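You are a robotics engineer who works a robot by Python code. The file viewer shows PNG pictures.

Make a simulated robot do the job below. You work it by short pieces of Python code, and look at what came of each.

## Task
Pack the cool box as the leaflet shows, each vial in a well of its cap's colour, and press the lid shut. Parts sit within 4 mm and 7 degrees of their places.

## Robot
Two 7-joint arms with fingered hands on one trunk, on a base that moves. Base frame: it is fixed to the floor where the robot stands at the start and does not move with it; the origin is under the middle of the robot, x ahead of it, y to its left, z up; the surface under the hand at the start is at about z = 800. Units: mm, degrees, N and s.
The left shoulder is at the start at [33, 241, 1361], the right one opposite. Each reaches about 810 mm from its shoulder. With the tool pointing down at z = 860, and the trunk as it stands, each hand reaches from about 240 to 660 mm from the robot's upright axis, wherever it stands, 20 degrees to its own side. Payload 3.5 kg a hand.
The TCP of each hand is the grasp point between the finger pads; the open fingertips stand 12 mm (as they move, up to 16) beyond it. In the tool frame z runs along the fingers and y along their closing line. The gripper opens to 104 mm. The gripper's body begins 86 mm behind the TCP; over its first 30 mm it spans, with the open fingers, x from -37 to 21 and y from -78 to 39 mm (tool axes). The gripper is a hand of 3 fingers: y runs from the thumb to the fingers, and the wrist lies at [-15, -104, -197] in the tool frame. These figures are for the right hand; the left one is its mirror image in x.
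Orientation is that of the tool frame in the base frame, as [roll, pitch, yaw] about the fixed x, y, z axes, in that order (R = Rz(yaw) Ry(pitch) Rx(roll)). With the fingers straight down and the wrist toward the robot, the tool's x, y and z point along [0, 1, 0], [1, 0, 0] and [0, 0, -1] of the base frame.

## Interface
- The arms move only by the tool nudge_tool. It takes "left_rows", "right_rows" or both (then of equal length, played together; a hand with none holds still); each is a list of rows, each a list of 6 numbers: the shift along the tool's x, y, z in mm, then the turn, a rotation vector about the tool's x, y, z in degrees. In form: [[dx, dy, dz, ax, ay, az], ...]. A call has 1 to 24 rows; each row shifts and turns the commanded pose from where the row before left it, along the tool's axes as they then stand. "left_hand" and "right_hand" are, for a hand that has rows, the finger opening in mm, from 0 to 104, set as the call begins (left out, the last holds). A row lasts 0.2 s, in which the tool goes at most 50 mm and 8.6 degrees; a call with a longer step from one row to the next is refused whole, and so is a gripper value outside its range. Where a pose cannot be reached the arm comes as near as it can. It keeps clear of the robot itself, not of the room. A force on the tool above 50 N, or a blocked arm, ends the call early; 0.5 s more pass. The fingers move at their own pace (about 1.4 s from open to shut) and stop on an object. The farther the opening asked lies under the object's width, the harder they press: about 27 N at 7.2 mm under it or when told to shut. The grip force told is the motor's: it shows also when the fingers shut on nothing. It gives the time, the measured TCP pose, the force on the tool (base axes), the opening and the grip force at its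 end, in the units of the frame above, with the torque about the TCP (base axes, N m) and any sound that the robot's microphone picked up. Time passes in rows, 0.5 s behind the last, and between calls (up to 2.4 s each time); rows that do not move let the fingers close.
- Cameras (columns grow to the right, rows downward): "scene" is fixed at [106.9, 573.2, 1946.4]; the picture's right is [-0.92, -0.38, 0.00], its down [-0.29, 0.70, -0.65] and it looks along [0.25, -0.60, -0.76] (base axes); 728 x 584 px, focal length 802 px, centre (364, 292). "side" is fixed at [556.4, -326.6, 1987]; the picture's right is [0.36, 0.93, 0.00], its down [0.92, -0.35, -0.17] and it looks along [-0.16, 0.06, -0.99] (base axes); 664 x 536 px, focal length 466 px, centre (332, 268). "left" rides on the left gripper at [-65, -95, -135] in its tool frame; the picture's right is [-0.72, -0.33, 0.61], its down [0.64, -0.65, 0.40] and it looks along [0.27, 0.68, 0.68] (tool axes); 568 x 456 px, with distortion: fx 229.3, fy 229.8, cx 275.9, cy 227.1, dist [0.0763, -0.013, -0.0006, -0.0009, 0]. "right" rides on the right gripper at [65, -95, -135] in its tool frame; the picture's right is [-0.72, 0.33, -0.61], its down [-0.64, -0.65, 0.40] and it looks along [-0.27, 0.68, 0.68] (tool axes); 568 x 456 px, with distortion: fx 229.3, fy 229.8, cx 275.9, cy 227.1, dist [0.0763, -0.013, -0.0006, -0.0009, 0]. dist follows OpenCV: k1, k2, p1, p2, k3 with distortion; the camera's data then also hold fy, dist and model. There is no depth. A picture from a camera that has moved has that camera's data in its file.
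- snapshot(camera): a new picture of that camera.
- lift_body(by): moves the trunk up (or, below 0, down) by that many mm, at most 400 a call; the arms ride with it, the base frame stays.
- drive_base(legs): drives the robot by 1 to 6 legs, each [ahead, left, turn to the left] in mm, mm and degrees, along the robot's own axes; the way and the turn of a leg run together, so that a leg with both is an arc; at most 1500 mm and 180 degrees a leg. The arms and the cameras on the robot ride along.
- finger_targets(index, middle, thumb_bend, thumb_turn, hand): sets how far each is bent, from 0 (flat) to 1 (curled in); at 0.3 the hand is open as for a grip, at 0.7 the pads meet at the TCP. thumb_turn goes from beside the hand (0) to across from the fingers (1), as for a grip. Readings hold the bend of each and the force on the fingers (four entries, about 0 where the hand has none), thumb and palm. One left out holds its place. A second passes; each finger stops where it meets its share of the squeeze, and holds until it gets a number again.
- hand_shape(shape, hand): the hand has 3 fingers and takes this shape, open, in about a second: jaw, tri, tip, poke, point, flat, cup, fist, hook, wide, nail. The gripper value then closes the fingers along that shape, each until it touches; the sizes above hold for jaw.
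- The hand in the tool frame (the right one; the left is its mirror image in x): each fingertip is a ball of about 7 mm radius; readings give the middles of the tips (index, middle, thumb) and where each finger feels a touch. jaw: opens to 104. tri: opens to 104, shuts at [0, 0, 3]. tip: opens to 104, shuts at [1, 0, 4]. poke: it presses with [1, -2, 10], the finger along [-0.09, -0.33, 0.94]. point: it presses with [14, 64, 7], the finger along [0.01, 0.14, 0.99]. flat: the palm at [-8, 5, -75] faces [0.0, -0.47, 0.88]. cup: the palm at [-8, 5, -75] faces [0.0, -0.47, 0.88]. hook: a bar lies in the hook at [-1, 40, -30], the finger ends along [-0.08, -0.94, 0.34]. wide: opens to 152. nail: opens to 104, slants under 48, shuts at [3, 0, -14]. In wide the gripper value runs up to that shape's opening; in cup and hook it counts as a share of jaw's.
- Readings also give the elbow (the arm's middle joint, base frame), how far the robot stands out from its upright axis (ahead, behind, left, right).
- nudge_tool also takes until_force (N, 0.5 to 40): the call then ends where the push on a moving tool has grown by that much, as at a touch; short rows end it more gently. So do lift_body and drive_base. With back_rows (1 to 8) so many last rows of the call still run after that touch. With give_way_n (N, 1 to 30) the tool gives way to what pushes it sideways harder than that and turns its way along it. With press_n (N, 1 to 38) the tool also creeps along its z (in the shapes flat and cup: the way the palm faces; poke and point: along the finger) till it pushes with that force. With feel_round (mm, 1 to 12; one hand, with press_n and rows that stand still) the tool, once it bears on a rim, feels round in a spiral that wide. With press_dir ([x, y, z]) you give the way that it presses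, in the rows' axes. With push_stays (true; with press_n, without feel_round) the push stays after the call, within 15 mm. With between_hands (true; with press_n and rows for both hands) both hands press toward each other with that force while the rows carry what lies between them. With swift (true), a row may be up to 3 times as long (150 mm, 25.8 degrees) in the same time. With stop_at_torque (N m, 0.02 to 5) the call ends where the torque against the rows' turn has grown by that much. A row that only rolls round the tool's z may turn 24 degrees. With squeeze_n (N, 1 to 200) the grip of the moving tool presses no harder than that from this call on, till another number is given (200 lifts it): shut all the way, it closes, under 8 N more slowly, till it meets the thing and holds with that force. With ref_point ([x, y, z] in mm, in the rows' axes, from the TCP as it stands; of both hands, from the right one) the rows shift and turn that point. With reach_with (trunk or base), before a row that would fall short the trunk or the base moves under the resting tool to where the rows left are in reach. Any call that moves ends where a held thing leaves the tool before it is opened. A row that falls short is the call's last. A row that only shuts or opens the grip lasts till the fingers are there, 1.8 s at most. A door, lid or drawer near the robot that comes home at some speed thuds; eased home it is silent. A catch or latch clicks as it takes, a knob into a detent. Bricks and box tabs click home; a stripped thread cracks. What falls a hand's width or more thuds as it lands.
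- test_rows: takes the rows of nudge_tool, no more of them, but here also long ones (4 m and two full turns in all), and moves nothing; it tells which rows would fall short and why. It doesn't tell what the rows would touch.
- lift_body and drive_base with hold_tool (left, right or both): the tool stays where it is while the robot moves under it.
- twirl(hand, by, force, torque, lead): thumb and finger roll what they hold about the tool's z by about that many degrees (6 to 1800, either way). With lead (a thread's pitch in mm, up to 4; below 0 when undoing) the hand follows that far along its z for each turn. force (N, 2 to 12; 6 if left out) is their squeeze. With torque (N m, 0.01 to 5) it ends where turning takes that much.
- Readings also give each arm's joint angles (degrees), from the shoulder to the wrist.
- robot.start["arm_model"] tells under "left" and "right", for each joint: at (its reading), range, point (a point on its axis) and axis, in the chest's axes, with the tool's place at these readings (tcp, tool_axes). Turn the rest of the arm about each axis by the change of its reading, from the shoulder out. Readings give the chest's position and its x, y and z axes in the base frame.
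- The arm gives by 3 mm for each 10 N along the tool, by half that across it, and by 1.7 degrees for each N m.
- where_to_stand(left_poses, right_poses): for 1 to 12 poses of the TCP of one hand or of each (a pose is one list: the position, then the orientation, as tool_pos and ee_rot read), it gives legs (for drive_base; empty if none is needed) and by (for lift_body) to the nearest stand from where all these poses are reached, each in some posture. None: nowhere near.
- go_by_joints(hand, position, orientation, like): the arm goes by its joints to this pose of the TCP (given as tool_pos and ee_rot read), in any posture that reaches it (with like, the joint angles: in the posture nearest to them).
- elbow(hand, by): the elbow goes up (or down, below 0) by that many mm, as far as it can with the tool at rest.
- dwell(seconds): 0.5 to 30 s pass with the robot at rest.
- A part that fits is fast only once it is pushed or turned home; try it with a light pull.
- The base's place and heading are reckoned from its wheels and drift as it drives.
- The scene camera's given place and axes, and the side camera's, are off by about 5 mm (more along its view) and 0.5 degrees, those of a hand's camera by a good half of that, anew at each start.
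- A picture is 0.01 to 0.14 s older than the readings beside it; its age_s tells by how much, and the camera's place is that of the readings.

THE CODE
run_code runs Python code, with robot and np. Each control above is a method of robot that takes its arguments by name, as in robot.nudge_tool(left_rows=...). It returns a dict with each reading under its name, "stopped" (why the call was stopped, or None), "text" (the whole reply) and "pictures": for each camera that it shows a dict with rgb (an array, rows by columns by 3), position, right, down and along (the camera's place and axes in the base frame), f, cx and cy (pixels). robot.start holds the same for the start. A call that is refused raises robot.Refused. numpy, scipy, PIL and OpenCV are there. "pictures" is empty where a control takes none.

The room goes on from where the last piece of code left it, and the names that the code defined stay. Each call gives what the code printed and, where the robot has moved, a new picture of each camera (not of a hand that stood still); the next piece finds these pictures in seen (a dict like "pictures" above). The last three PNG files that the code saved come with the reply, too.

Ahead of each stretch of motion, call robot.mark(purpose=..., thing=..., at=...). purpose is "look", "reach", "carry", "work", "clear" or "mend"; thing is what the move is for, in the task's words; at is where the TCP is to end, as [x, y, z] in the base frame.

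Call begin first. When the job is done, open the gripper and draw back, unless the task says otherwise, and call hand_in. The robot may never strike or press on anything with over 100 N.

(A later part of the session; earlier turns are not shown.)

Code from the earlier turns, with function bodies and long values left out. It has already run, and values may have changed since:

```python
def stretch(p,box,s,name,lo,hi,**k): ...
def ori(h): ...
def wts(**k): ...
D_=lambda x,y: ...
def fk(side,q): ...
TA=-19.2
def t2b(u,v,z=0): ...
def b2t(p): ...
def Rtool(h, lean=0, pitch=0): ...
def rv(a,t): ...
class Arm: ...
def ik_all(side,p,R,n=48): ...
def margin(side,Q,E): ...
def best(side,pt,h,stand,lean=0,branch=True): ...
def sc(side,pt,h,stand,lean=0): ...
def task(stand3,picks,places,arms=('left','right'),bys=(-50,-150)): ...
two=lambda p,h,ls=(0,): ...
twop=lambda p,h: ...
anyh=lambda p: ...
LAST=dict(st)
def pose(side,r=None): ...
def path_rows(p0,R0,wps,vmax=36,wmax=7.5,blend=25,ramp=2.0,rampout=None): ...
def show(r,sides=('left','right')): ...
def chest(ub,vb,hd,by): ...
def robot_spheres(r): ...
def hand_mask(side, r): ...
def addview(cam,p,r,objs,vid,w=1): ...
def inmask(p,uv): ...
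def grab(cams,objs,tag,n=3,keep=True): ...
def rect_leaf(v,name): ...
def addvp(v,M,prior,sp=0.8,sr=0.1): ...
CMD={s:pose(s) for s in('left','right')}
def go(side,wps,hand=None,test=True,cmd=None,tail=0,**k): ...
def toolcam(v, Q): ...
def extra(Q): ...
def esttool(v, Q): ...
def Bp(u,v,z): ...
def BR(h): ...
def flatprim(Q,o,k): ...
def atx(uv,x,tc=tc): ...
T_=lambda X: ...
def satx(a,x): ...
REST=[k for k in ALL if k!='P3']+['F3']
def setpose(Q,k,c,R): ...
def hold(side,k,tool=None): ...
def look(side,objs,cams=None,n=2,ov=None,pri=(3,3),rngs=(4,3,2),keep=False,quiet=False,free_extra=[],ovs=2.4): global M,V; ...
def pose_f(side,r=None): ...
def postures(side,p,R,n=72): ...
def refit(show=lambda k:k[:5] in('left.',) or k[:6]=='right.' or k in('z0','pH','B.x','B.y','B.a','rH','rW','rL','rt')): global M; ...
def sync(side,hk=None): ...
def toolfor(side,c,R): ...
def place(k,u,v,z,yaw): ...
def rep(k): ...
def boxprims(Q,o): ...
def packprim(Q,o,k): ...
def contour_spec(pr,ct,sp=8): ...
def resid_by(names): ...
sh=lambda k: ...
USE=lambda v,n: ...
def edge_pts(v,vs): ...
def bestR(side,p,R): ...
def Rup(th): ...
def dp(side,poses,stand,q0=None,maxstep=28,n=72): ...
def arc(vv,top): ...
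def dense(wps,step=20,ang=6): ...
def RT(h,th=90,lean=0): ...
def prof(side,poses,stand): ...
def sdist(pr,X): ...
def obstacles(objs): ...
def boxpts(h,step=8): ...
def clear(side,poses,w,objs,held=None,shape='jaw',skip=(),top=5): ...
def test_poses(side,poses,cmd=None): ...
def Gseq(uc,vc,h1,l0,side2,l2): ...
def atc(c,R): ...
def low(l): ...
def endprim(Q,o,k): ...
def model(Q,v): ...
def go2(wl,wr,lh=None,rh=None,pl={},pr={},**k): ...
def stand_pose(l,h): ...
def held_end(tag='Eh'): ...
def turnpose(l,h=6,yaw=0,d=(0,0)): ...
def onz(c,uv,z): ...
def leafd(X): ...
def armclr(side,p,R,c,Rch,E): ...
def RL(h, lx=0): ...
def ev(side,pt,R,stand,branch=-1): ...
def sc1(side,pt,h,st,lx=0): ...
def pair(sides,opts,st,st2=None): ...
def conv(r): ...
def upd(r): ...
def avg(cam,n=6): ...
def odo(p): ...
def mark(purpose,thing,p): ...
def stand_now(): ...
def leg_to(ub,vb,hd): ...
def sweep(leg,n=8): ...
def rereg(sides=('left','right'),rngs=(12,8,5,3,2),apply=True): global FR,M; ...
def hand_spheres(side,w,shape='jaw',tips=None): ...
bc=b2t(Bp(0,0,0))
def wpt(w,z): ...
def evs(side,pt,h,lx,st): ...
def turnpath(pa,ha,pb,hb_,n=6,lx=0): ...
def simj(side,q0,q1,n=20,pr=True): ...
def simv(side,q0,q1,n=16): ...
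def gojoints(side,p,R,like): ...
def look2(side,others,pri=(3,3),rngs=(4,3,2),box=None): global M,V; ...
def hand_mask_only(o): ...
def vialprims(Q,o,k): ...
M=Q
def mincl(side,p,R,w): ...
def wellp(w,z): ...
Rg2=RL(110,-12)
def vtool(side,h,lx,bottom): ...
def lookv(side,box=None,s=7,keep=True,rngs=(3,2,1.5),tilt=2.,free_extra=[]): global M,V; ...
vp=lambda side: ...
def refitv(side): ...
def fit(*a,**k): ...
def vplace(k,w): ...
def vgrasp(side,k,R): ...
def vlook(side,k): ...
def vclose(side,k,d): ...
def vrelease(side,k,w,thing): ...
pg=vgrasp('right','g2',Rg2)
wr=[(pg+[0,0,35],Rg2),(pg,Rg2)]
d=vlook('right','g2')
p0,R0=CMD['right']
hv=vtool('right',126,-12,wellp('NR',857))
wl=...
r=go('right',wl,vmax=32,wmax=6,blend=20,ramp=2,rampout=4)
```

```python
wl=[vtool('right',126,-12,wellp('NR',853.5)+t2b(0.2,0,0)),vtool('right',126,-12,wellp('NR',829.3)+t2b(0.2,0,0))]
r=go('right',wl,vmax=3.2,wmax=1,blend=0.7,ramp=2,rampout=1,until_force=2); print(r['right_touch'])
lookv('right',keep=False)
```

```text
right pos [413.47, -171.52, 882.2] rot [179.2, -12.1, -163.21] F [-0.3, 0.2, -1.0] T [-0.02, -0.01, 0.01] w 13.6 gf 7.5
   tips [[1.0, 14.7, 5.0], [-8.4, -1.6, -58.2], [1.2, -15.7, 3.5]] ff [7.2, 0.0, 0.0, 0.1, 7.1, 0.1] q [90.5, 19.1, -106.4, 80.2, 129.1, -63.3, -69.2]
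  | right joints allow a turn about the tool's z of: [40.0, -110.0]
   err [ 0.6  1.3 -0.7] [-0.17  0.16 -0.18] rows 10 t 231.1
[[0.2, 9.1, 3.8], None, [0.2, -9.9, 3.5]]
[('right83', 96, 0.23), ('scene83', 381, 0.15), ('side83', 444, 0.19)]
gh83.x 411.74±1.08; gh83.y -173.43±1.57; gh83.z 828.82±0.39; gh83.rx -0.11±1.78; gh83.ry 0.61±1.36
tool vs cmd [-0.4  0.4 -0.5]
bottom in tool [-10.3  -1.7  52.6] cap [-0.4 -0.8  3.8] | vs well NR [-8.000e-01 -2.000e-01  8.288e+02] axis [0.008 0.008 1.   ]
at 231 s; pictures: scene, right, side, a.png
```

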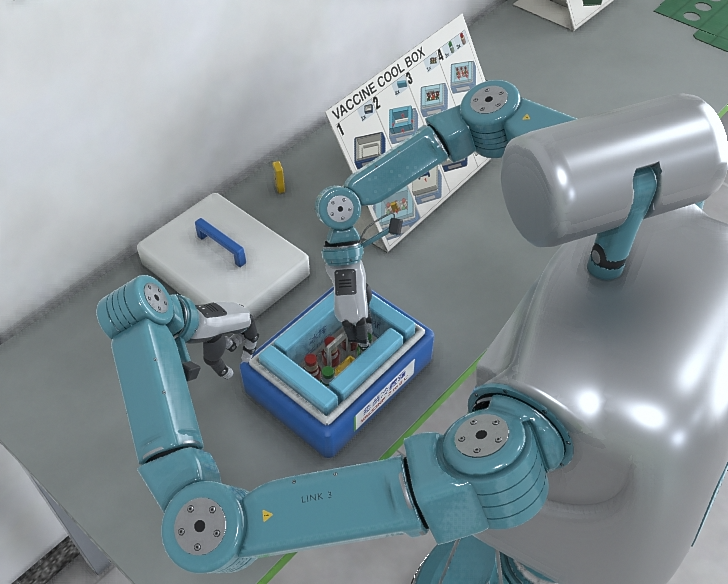

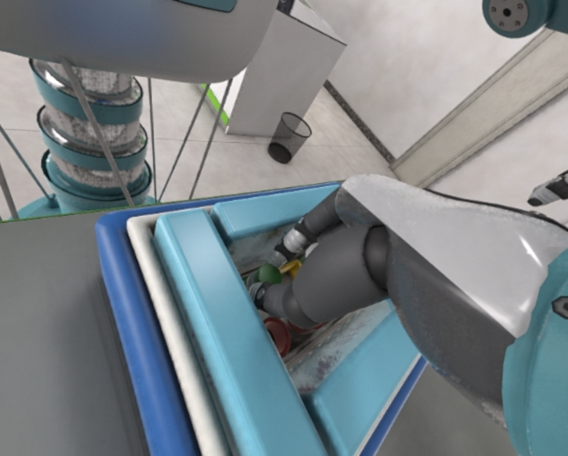

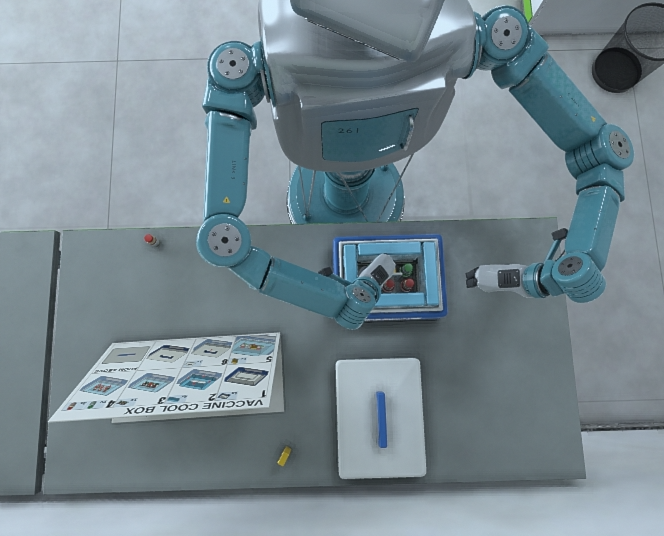

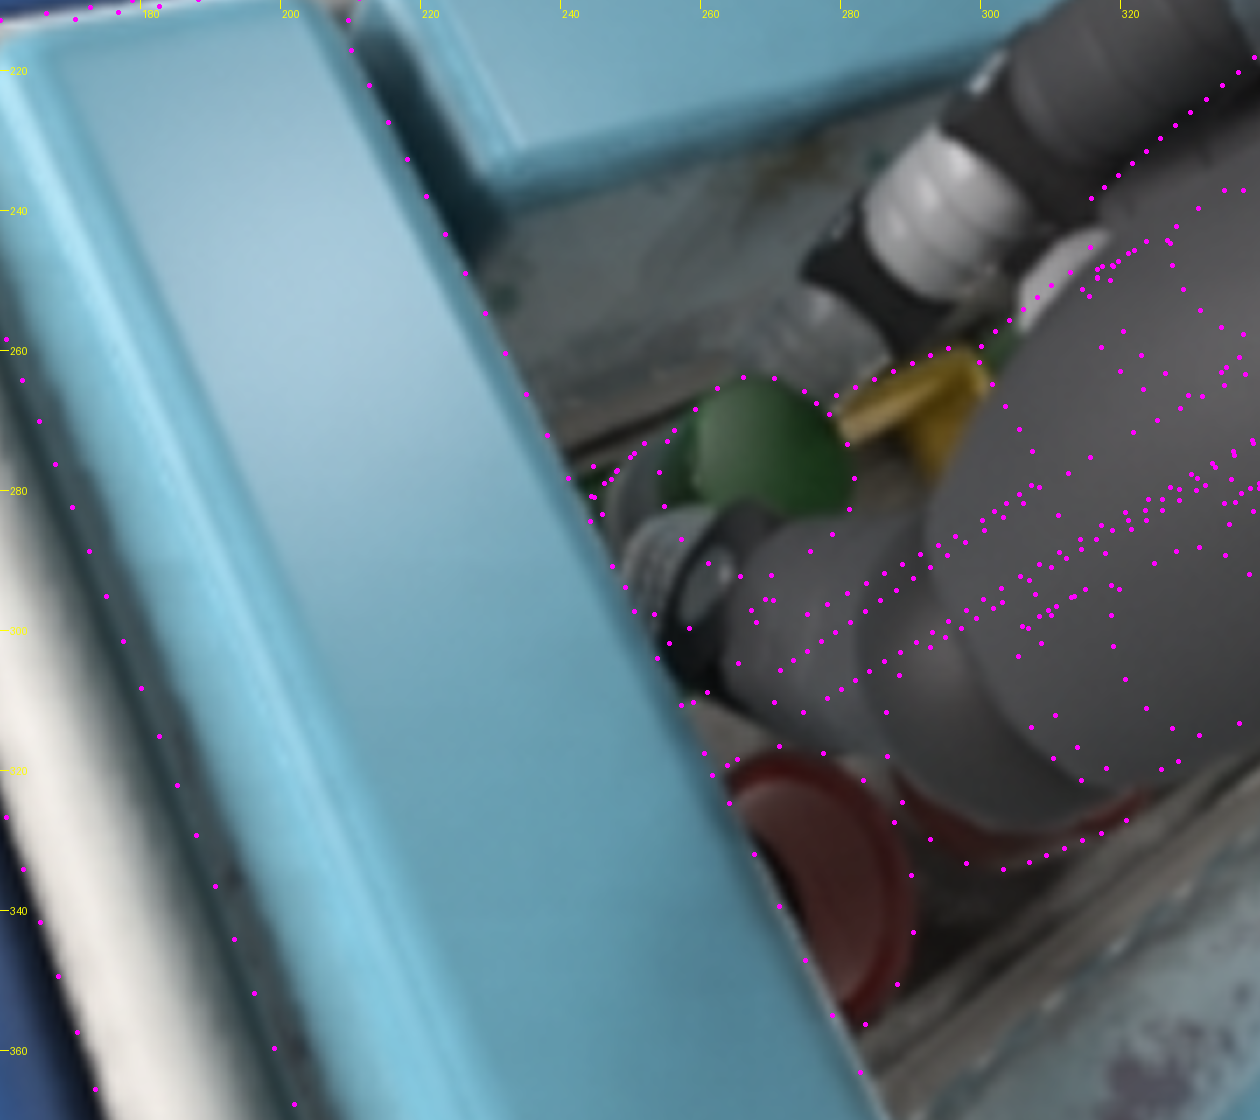

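```python
p0,R0=vrelease('right','gNR','NR','green vial')
Rg=RL(51,12); pg=vgrasp('right','r3',Rg)
wl=[(p0+[0,0,80]+t2b(0,-60,0),RL(118,-9)),(pg+[0,0,80]+t2b(10,60,0),RL(58,10)),(pg+[0,0,35],Rg),(pg,Rg)]
clear('right',dense([CMD['right']]+wl,6),32,REST,shape='tip'); print(prof('right',dense([CMD['right']]+wl,20),None))
mark('reach','red vial',pg)
r=go('right',wl,hand=32,vmax=34,wmax=8,blend=20,ramp=1,rampout=4)
d=vlook('right','r3')
```

```text
right pos [413.47, -171.52, 882.3] rot [179.2, -12.0, -163.21] F [-0.5, -0.5, 0.5] T [0.02, -0.05, -0.03] w 18.2 gf 0.0
   tips [[1.2, 17.4, 5.1], [-8.4, -3.1, -48.9], [-0.2, -19.0, 3.2]] ff [0.0, 0.0, 0.1, 0.1, 0.1, 0.1] q [90.5, 19.1, -106.4, 80.2, 129.0, -63.2, -69.2]
  | right joints allow a turn about the tool's z of: [40.0, -110.0]
   err [ 1.1  0.9 -0.1] [-0.17 -0.15 -0.17] rows 2 t 232.9
right pos [413.87, -173.02, 937.4] rot [179.2, -12.0, -163.21] F [-0.3, 0.0, -0.3] T [0.01, 0.0, 0.03] w 18.2 gf 0.2
   tips [[1.2, 17.4, 5.1], [-8.1, -2.5, -47.4], [-0.2, -19.0, 3.2]] ff [0.0, 0.1, 0.1, 0.1, 0.0, 0.1] q [96.7, 20.9, -104.4, 84.5, 131.7, -66.2, -64.9]
  | right joints allow a turn about the tool's z of: [50.0, -120.0]
   err [ 1.5 -0.6  0. ] [-0.17 -0.15 -0.17] rows 4 t 234.2
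clear: r3cap/thumb 5.4@103, r3cap/index 6.7@104, r3body/thumb 8.7@104, r3body/index 10.7@104, r3vz3/thumb 10.9@104 of 105
(14, [42.0, 45.0, 35.0, 25.0, 18.0, 14.0, 14.0, 17.0, 22.0, 26.0, 23.0])
right pos [140.11, -657.93, 851.0] rot [179.9, 12.1, 121.69] F [1.0, 0.1, 0.1] T [0.02, 0.01, 0.0] w 26.6 gf 0.2
   tips [[0.5, 22.1, 5.1], [-8.1, -2.5, -47.4], [0.5, -24.7, 3.0]] ff [0.0, 0.1, 0.1, 0.0, 0.0, 0.0] q [118.3, 131.0, -125.0, 102.1, 108.8, -54.1, -86.3]
  | right joints allow a turn about the tool's z of: [40.0, -150.0]
   err [-0.6  1.2 -2.5] [-0.03 -0.14 -0.09] rows 21 t 238.9
[('right84', 91, 0.08), ('side84', 632, 0.22), ('scene84', 478, 0.17)]
r3.x 140.92±1.02; r3.y -659.77±0.72
tool [ 141.  -659.2  850.9] box [-117.9 -593.2  850.9] vs cmd [ 0.2 -0.  -2.5] [-0.03 -0.23 -0.03] vs reading [ 0.8 -1.3 -0.1]
to go (tool axes) [-0.5  0.1 -2.5]
at 239 s; pictures: scene, right, side, a.png
```

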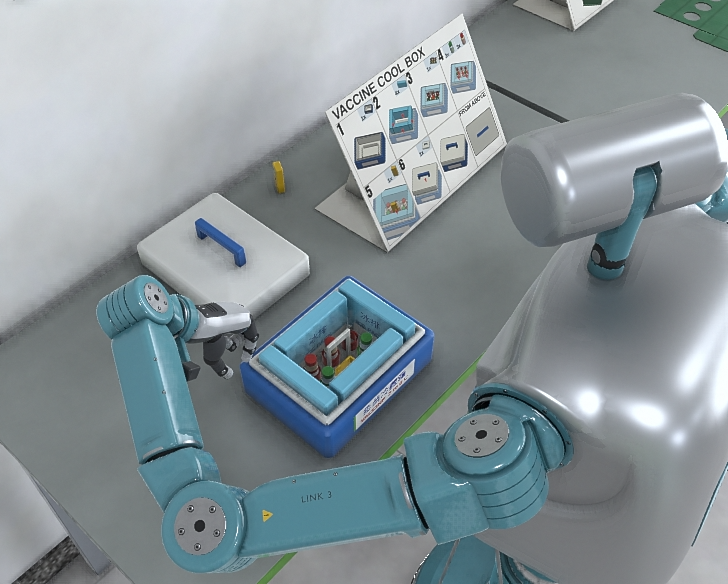

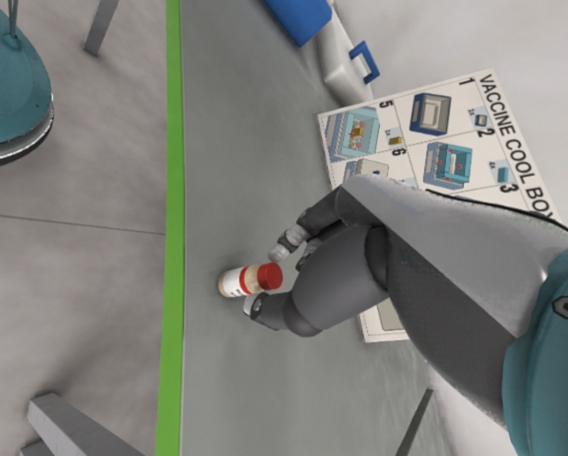

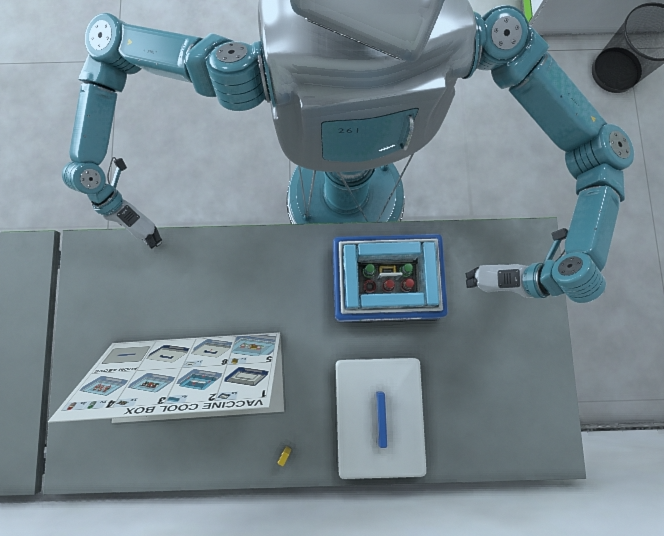

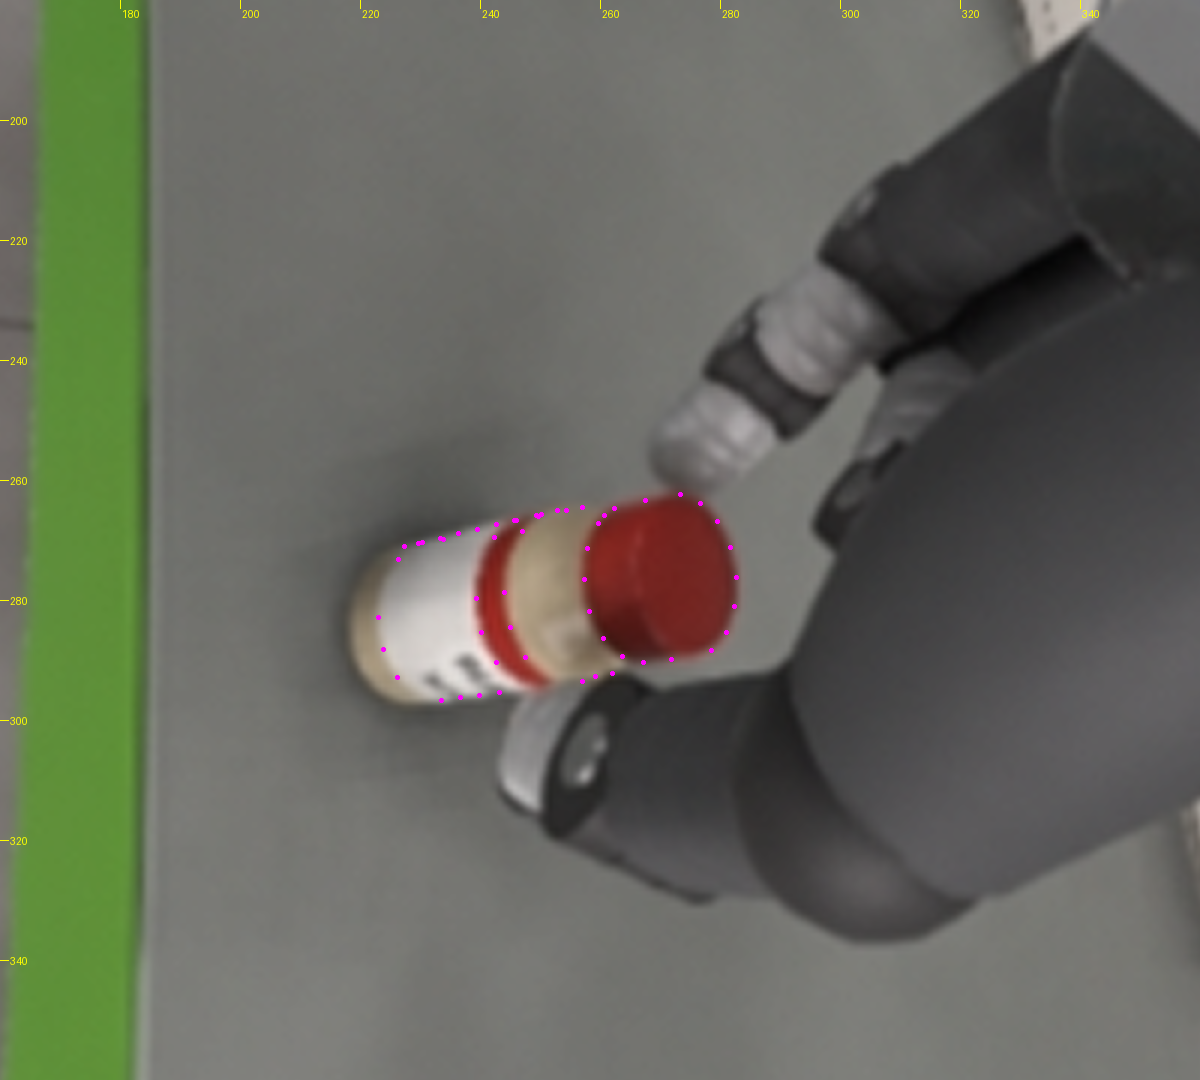

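```python
p0,R0=CMD['right']; r=go('right',[(p0+R0@d*0.85,R0)],ramp=0,test=False)
vclose('right','r3',np.zeros(3))
p0,R0=CMD['right']; hv=vtool('right',51,12,wellp('FR',857))
wl=[(p0+[0,0,55],R0),(t2b(450,-430,960),RL(62,12)),(t2b(490,-200,988),RL(58,12)),(hv[0]*[1,1,0]+[0,0,985]+t2b(0,-15,0),hv[1]),(hv[0]+[0,0,45],hv[1]),hv]
clear('right',dense([CMD['right']]+wl,6)[3:],15,REST,vp('right'),shape='tip')
b,qs=dp('right',dense([CMD['right']]+wl,15),None,q0=np.array(LAST['right_joint angles']),maxstep=20,n=144); print(round(b),qs[::-6][::-1].round().astype(int).tolist())
go('right',wl+[(hv[0]-[0,0,30],hv[1])],vmax=36,wmax=6,blend=20,ramp=2,rampout=4,test='only')
```

```text
right pos [139.71, -658.33, 855.0] rot [179.9, 12.2, 121.69] F [0.7, -0.2, 0.5] T [0.01, 0.0, -0.03] w 26.6 gf 0.2
   tips [[0.5, 22.1, 5.1], [-8.1, -2.5, -47.4], [0.5, -24.7, 3.0]] ff [0.1, 0.0, 0.1, 0.1, 0.1, 0.1] q [117.9, 131.1, -124.3, 102.4, 108.8, -54.4, -85.9]
  | right joints allow a turn about the tool's z of: [40.0, -150.0]
   err [-1.2  0.8  1.9] [-0.09  0.04 -0.06] rows 1 t 239.4
right pos [139.71, -658.13, 855.0] rot [179.9, 12.1, 121.69] F [0.3, -0.1, -0.2] T [0.0, 0.02, 0.04] w 14.3 gf 7.9
   tips [[1.1, 12.3, 3.9], [-7.8, -3.2, -56.9], [0.6, -15.7, 2.8]] ff [7.1, 0.0, 0.0, 0.0, 7.1, 0.1] q [117.9, 131.1, -124.2, 102.5, 108.8, -54.4, -85.9]
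  | right joints allow a turn about the tool's z of: [40.0, -150.0]
   err [-1.2  1.   1.9] [-0.01  0.09 -0.06] rows 6 t 241.4
[[0.9, 9.0, 4.8], None, [1.2, -11.1, 2.8]]
[('right85', 79, 0.08), ('scene85', 471, 0.16), ('side85', 608, 0.22)]
rh85.x 139.99±1.54; rh85.y -659.83±0.81; rh85.z 801.50±0.75; rh85.rx -0.33±0.73; rh85.ry 0.89±1.60
tool vs cmd [-0.   0.2  1.5]
bottom in tool [10.9 -1.5 52. ] cap [ 0.2 -0.5  3.3] | vs well NR [ -98.9 -548.6  801.5] axis [0.013 0.01  1.   ]
clear: KBw0/held 8.8@119, PF/index 10.6@119, PR/thumb 13.4@119, KBw3/held 15.0@119, KBpost1/held 15.0@119 of 120
-99 [[-6, 25, 70, 105, 67, -112, -85], [6, 24, 66, 114, 63, -123, -77], [19, 19, 56, 120, 55, -131, -72], [29, 9, 45, 128, 44, -135, -68], [30, -1, 31, 135, 33, -133, -60], [31, -12, 16, 136, 15, -130, -57], [27, -25, 1, 134, -5, -120, -55], [26, -19, -20, 127, -7, -112, -30], [15, -18, -22, 121, -8, -95, -32]]
24 every row is in reach
right fingertips at the last pose, as now bent (base frame): [[458.0, -177.0, 877.0], [441.0, -182.0, 938.0], [434.0, -193.0, 878.0]]
at 241 s; pictures: scene, right, side, a.png
```

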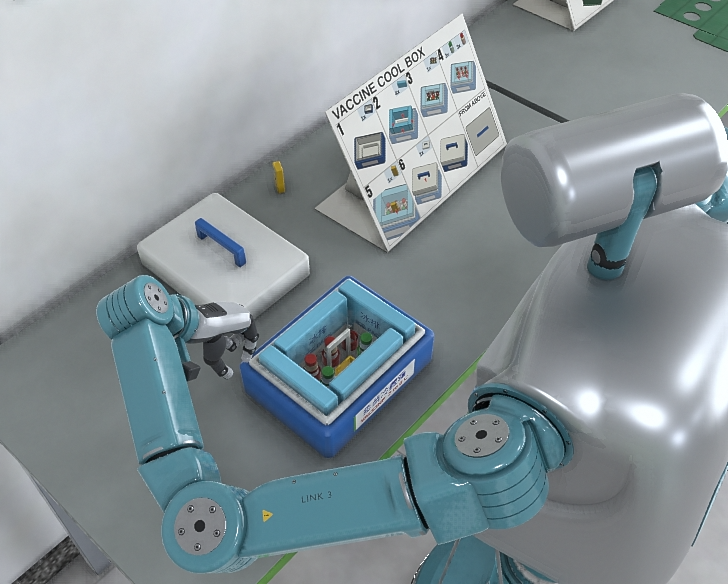

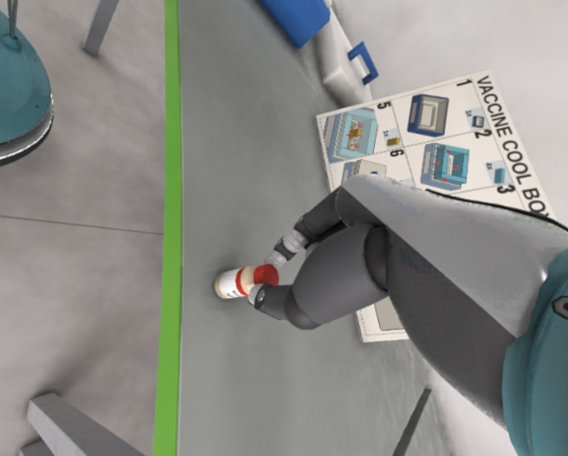

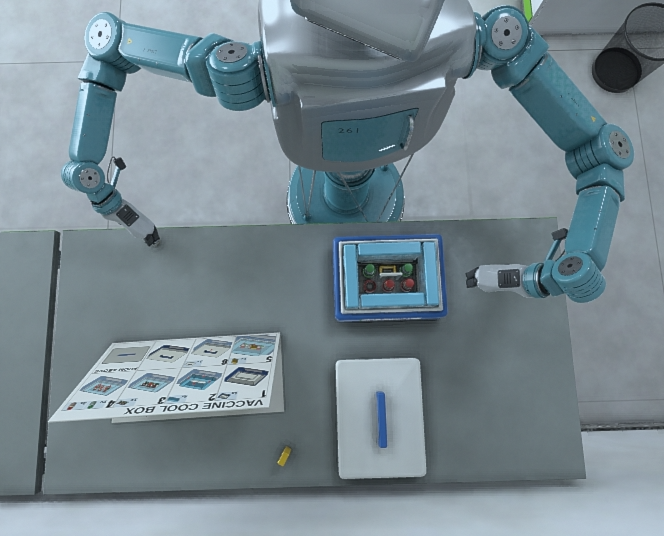

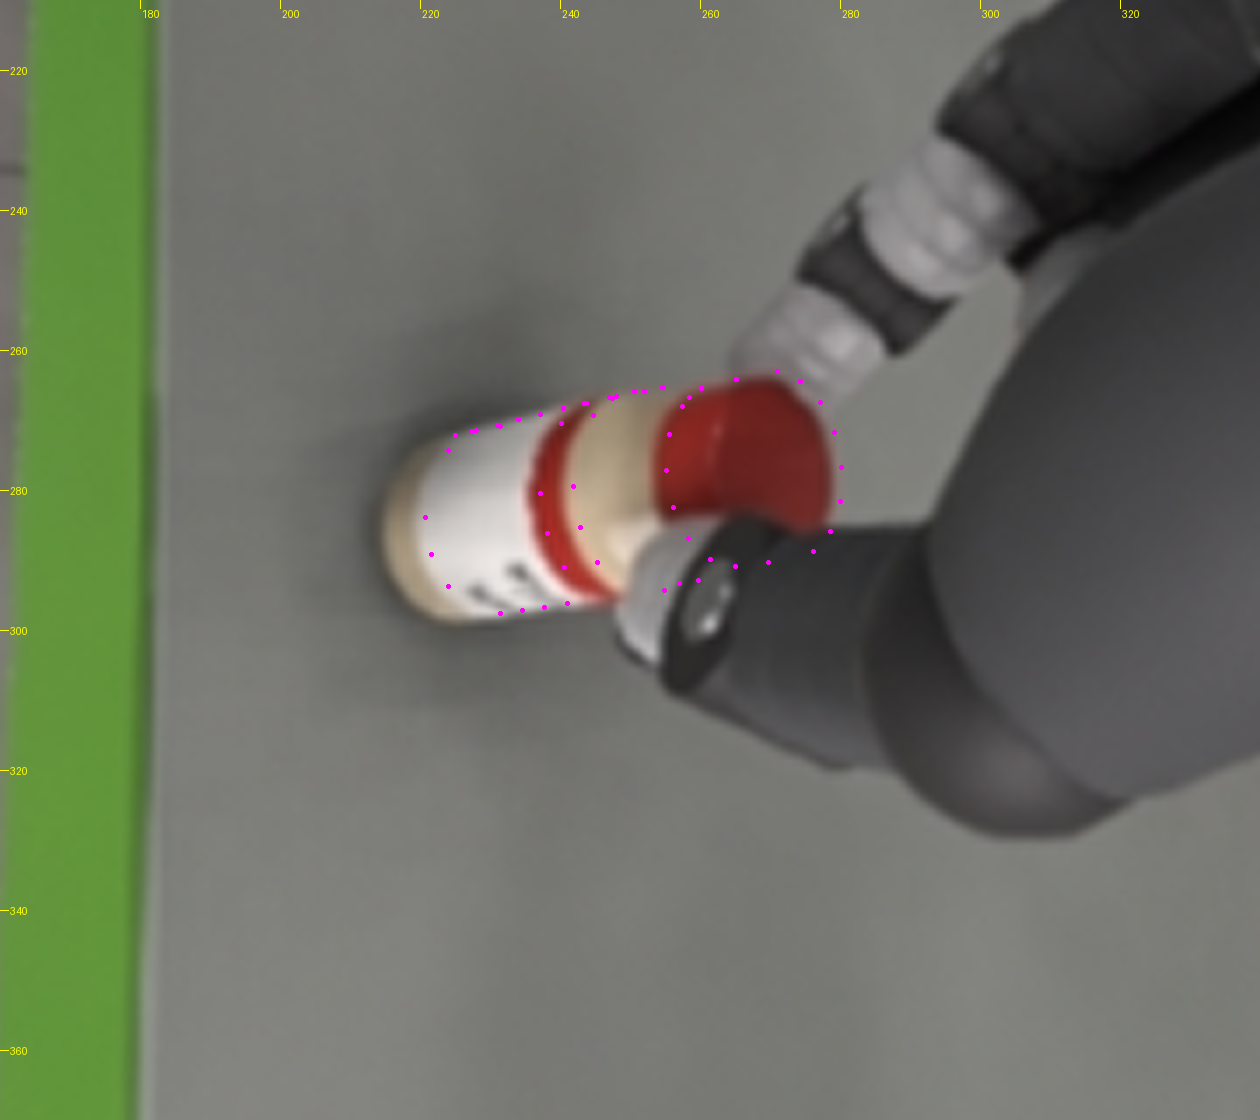

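```python
hold('right','r3'); lookv('right',keep=False)
p0,R0=CMD['right']; hv=vtool('right',51,12,wellp('FR',858))
wl=[(p0+[0,0,55],R0),(t2b(450,-430,960),RL(62,12)),(t2b(490,-200,990),RL(58,12)),(hv[0]*[1,1,0]+[0,0,987]+t2b(0,-15,0),hv[1]),(hv[0]+[0,0,45],hv[1]),hv]
mark('carry','red vial',hv[0]-[0,0,30])
r=go('right',wl,vmax=35,wmax=6,blend=20,ramp=2,rampout=4)
lookv('right'); refitv('right')
```

```text
[('right86', 86, 0.07), ('scene86', 470, 0.16), ('side86', 610, 0.22)]
rh86.x 139.87±1.19; rh86.y -659.82±0.78; rh86.z 800.00±0.73; rh86.rx -0.05±0.67; rh86.ry 1.05±1.16
tool vs cmd [ 0. -0.  0.]
bottom in tool [11.3 -1.6 53.4] cap [ 0.3 -0.6  4.8] | vs well NR [ -99.  -548.7  800. ] axis [0.017 0.007 1.   ]
right pos [448.42, -186.14, 914.5] rot [178.9, 12.5, 121.59] F [-0.7, 0.1, -0.6] T [-0.01, -0.02, 0.0] w 14.2 gf 7.1
   tips [[1.1, 12.3, 3.9], [-7.5, -2.3, -59.1], [0.9, -16.3, 2.4]] ff [7.1, 0.1, 0.0, 0.1, 7.2, 0.1] q [95.9, 27.0, -109.3, 122.0, 36.6, -64.3, 64.7]
  | right joints allow a turn about the tool's z of: [120.0, -40.0]
   err [-0.  -0.9  1.9] [0.15 0.11 0.03] rows 23 t 246.5
[('right87', 330, 0.25), ('scene87', 438, 0.15), ('side87', 400, 0.19)]
rh87.x 446.97±0.76; rh87.y -187.39±0.49; rh87.z 859.96±0.34; rh87.rx 0.08±0.75; rh87.ry 1.36±1.00
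tool vs cmd [-0.2 -1.3  1.9]
bottom in tool [11.8 -2.4 53.2] cap [ 0.3 -0.7  4.7] | vs well FR [ -0.9  -1.7 860. ] axis [0.023 0.007 1.   ]
B.x 446.03±0.15; B.y -136.87±0.14; B.a -19.05±0.03; KB.x 445.61±0.16; KB.y -136.64±0.17; KB.z 822.06±0.20; KB.a 160.67±0.10; KB.rx -0.02±0.08; KB.ry 0.06±0.08
vs well FR [ -0.9  -1.6 860. ] axis [0.023 0.005 1.   ]
at 247 s; pictures: scene, right, side, a.png
```

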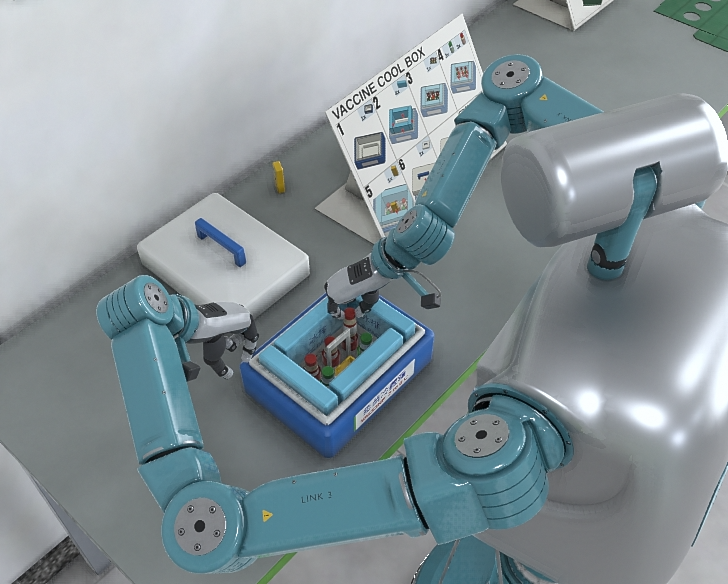

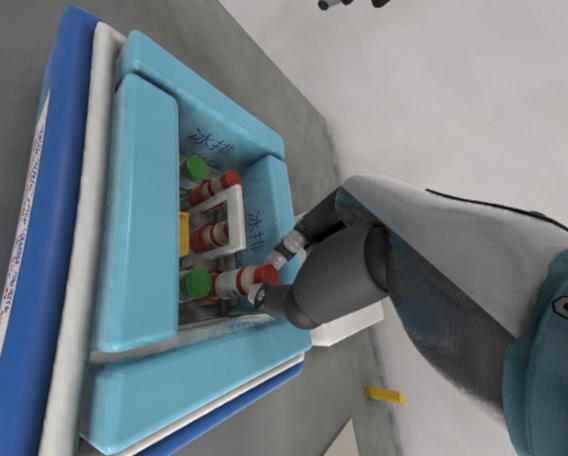

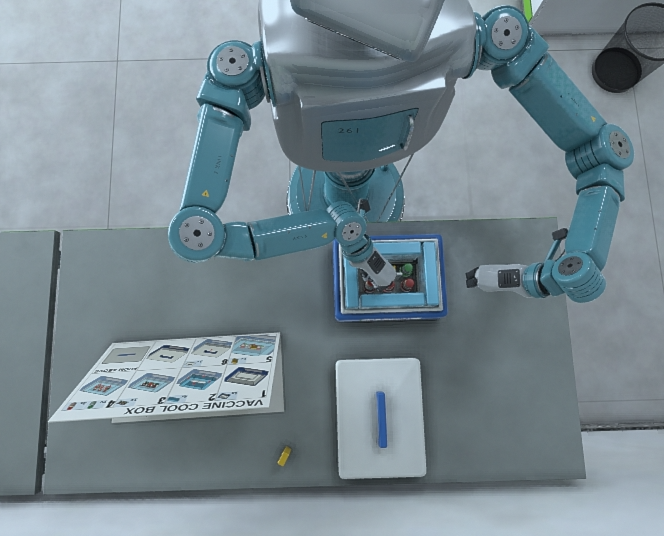

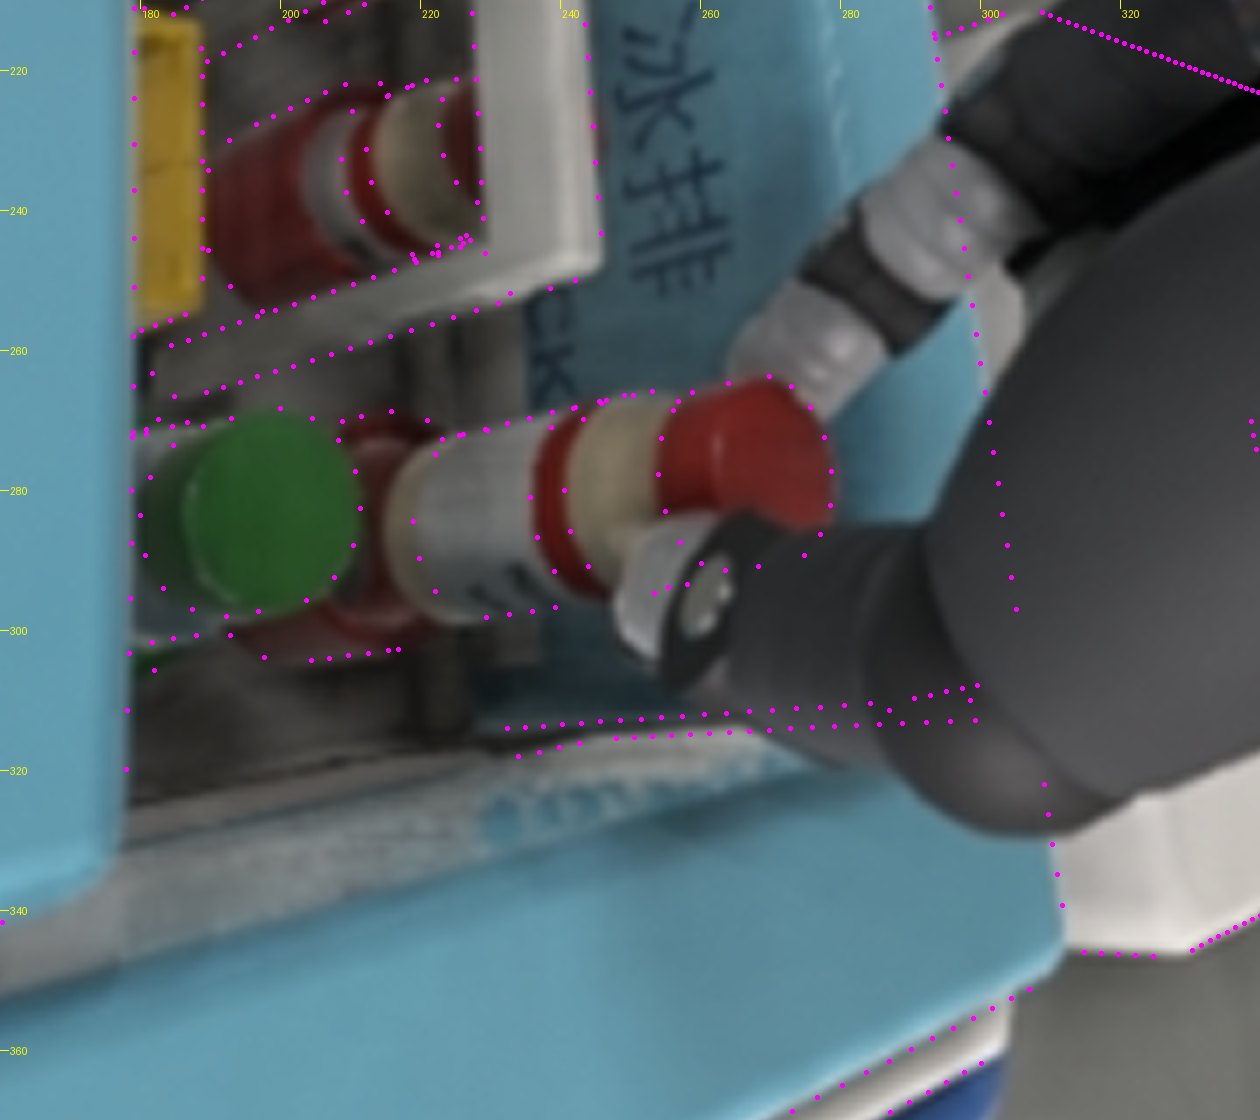

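```python
p0,R0=CMD['right']; dd=t2b(0.3,1.2,0)
wl=[(p0+dd-[0,0,4],R0),(p0+dd-[0,0,32.3],R0)]
r=go('right',wl,vmax=3.5,wmax=1,blend=1,ramp=1,until_force=2); print(r['right_touch'])
lookv('right',keep=False)
```

```text
right pos [449.12, -185.15, 880.9] rot [178.9, 12.5, 121.59] F [-0.2, 0.0, 1.8] T [-0.03, -0.03, -0.01] w 14.3 gf 7.4
   tips [[1.5, 13.8, 4.7], [-7.5, -2.3, -59.1], [0.0, -16.6, 3.4]] ff [7.4, 0.0, 0.1, 0.1, 7.6, 0.0] q [91.2, 26.1, -110.8, 118.8, 31.4, -62.8, 65.4]
  | right joints allow a turn about the tool's z of: [120.0, -40.0]
   err [ 0.1  0.3 -1.1] [ 0.19 -0.12 -0.  ] rows 11 t 249.1
[[0.1, 9.4, 3.4], None, [0.6, -9.7, 3.4]]
[('right88', 276, 0.17), ('scene88', 400, 0.15), ('side88', 402, 0.19)]
rh88.x 448.94±1.23; rh88.y -185.90±0.80; rh88.z 827.05±0.35; rh88.rx 0.77±1.11; rh88.ry 1.24±1.49
tool vs cmd [ 1.1 -0.1 -0.7]
bottom in tool [12.2 -1.9 52.9] cap [ 0.3 -0.6  4.5] | vs well FR [5.000e-01 4.000e-01 8.271e+02] axis [ 0.025 -0.006  1.   ]
at 249 s; pictures: scene, right, side, a.png
```

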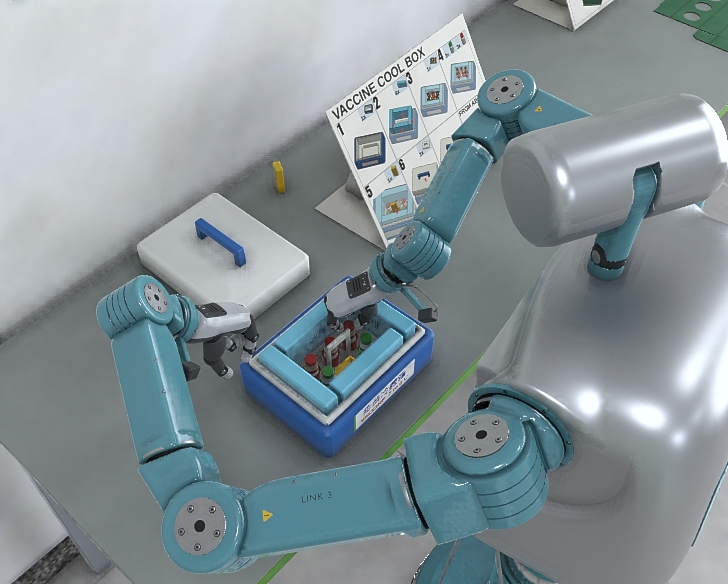

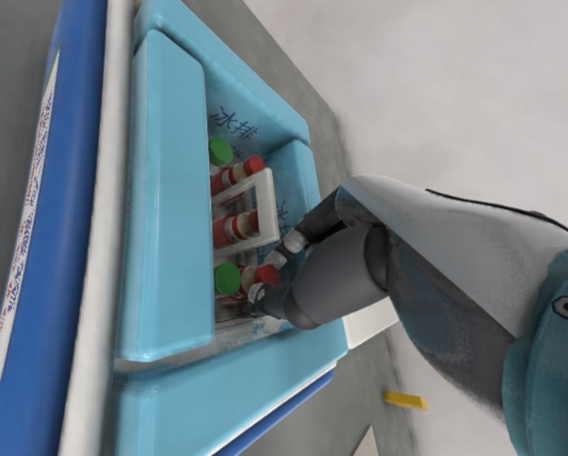

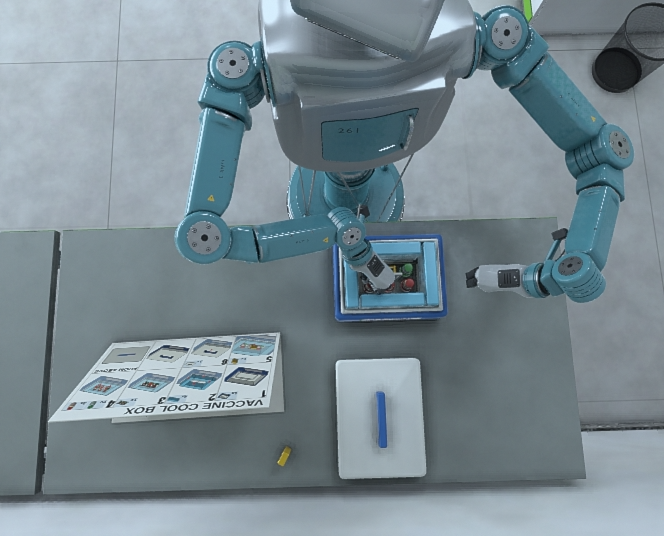

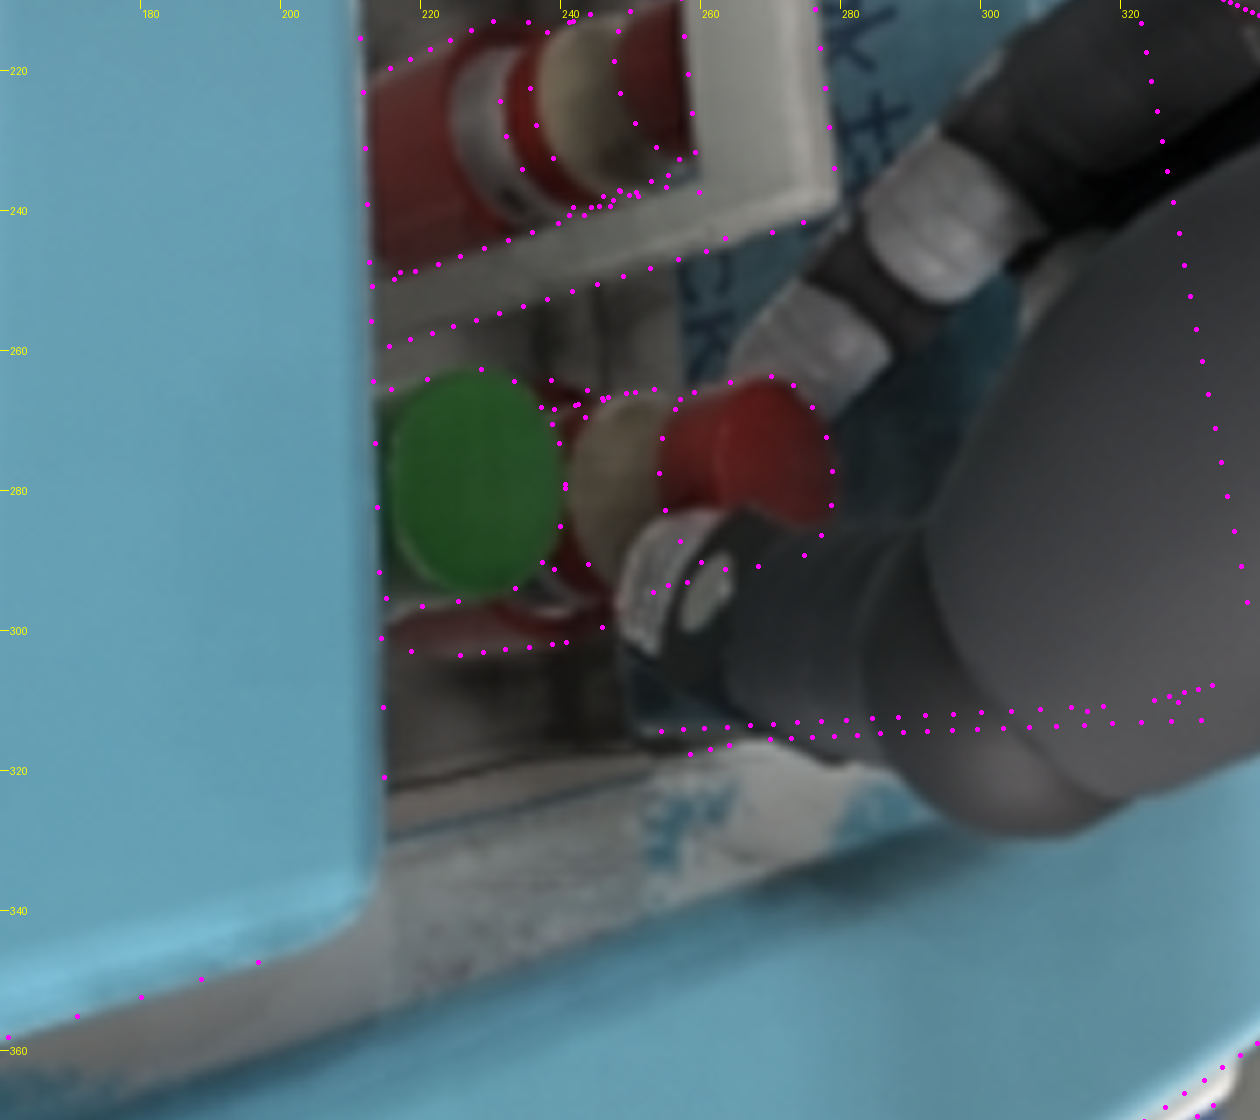

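```python
p0,R0=vrelease('right','rFR','FR','red vial')
hT=M['T.a']-TA; pT=tuple(b2t([M['T.x'],M['T.y'],857])); pL=tuple(b2t([M['L.x'],M['L.y'],889])); pk=(bc[0]-19.4,bc[1],884); print(hT,pT,pL)
out=[]
for st in [(125,vb,hd,by) for by in(-200,-150,-100) for hd in(15,22,30,38,45) for vb in(-20,20,60,100,140,180)]:
    for lx in(5,10):
        a=evs('right',pT,hT,lx,st)
        if a<8: continue
        b=[evs('right',pk,h,lx,st) for h in(-90,90)]; b2=[evs('right',pk[:2]+(980,),h,lx,st) for h in(-90,90)]
        c=[evs('right',pL,h,0,st) for h in(90,-90)]; d_=[min(evs('right',(bc[0],bc[1],z),h,0,st) for z in(970,1010)) for h in(180,0)]
        out.append((min(a,max(np.minimum(b,b2)),max(c),max(d_)),st,lx,a,b,b2,c,d_))
for o in sorted(out,key=lambda o:-o[0])[:22]: print(o)
```

```text
right pos [449.22, -185.35, 880.5] rot [178.9, 12.5, 121.59] F [-0.1, 0.3, 0.2] T [0.01, -0.03, 0.03] w 22.2 gf 0.1
   tips [[0.0, 17.8, 4.8], [-9.3, -4.0, -50.7], [0.3, -18.4, 2.0]] ff [0.0, 0.1, 0.1, 0.1, 0.0, 0.1] q [91.1, 26.1, -110.9, 118.8, 31.3, -62.8, 65.4]
  | right joints allow a turn about the tool's z of: [120.0, -40.0]
   err [-0.9  0.3 -0.8] [ 0.15 -0.17 -0.03] rows 2 t 250.7
right pos [450.03, -183.65, 935.6] rot [178.9, 12.5, 121.59] F [0.9, -0.6, -0.3] T [-0.05, 0.02, 0.0] w 22.2 gf 0.1
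   tips [[0.0, 17.8, 4.8], [-9.1, -2.8, -47.7], [0.3, -18.4, 2.0]] ff [0.1, 0.1, 0.0, 0.0, 0.0, 0.0] q [98.4, 27.3, -107.4, 123.2, 40.4, -65.4, 63.6]
  | right joints allow a turn about the tool's z of: [120.0, -210.0]
   err [-0.1  2.  -0.7] [ 0.15 -0.17 -0.03] rows 4 t 251.9
-30.70994912835182 (np.float64(880.0982433593044), np.float64(-244.93991048334854), np.float64(857.0)) (np.float64(797.0889305398916), np.float64(-17.33781278513608), np.float64(889.0))
(12, (125, 100, 22, -150), 10, 12, [16, -99], [13, -99], [32, 22], [20, -99])
(10, (125, 60, 22, -100), 10, 10, [13, 3], [15, -99], [10, -99], [28, -99])
(10, (125, 100, 22, -100), 5, 10, [20, 4], [15, -99], [10, 7], [24, -99])
(np.int64(10), (125, 100, 30, -100), 10, 16, [19, -99], [10, -99], [35, 25], [16, -99])
(np.int64(9), (125, 100, 15, -200), 10, 11, [13, -99], [9, -99], [26, 18], [24, -99])
(np.int64(9), (125, 140, 15, -200), 10, 18, [13, -99], [9, -99], [24, 19], [21, -99])
(9, (125, 140, 15, -150), 5, 9, [17, -99], [11, -99], [6, 14], [24, -99])
(9, (125, 60, 30, -100), 10, 9, [19, -99], [17, -99], [36, 24], [20, -99])
(8, (125, 100, 15, -150), 10, 9, [12, -99], [12, -99], [8, -99], [27, -99])
(7, (125, 60, 15, -150), 10, 12, [12, -99], [10, -99], [7, -99], [30, -99])
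(np.int64(7), (125, 140, 22, -150), 10, 20, [13, -99], [7, -99], [29, 22], [17, -99])
(7, (125, 20, 22, -100), 10, 11, [12, 5], [13, -99], [7, -99], [33, -99])
(np.int64(6), (125, 100, 30, -150), 10, 8, [12, -99], [6, -99], [49, 22], [12, -99])
(np.int64(5), (125, 180, 15, -200), 10, 15, [8, -99], [5, -99], [19, 22], [19, -99])
(np.int64(4), (125, 140, 22, -200), 10, 13, [7, -99], [4, -99], [42, 18], [15, -99])
(np.int64(4), (125, 140, 22, -150), 5, 8, [10, -99], [4, -99], [29, 22], [17, -99])
(np.int64(4), (125, 140, 30, -100), 10, 20, [14, -99], [4, -99], [30, 26], [13, -99])
(np.int64(3), (125, 180, 15, -200), 5, 14, [5, -99], [3, -99], [19, 22], [19, -99])
(3, (125, 20, 15, -150), 10, 10, [10, 2], [10, -99], [3, -99], [30, -99])
(np.int64(3), (125, 100, 38, -100), 10, 14, [13, -99], [3, -99], [49, 23], [9, -99])
(np.int64(1), (125, 180, 22, -150), 10, 15, [8, -99], [1, -99], [23, 23], [15, -99])
(np.int64(1), (125, 140, 30, -100), 5, 12, [12, 1], [1, -99], [30, 26], [13, -99])
at 252 s; pictures: scene, right, side
```

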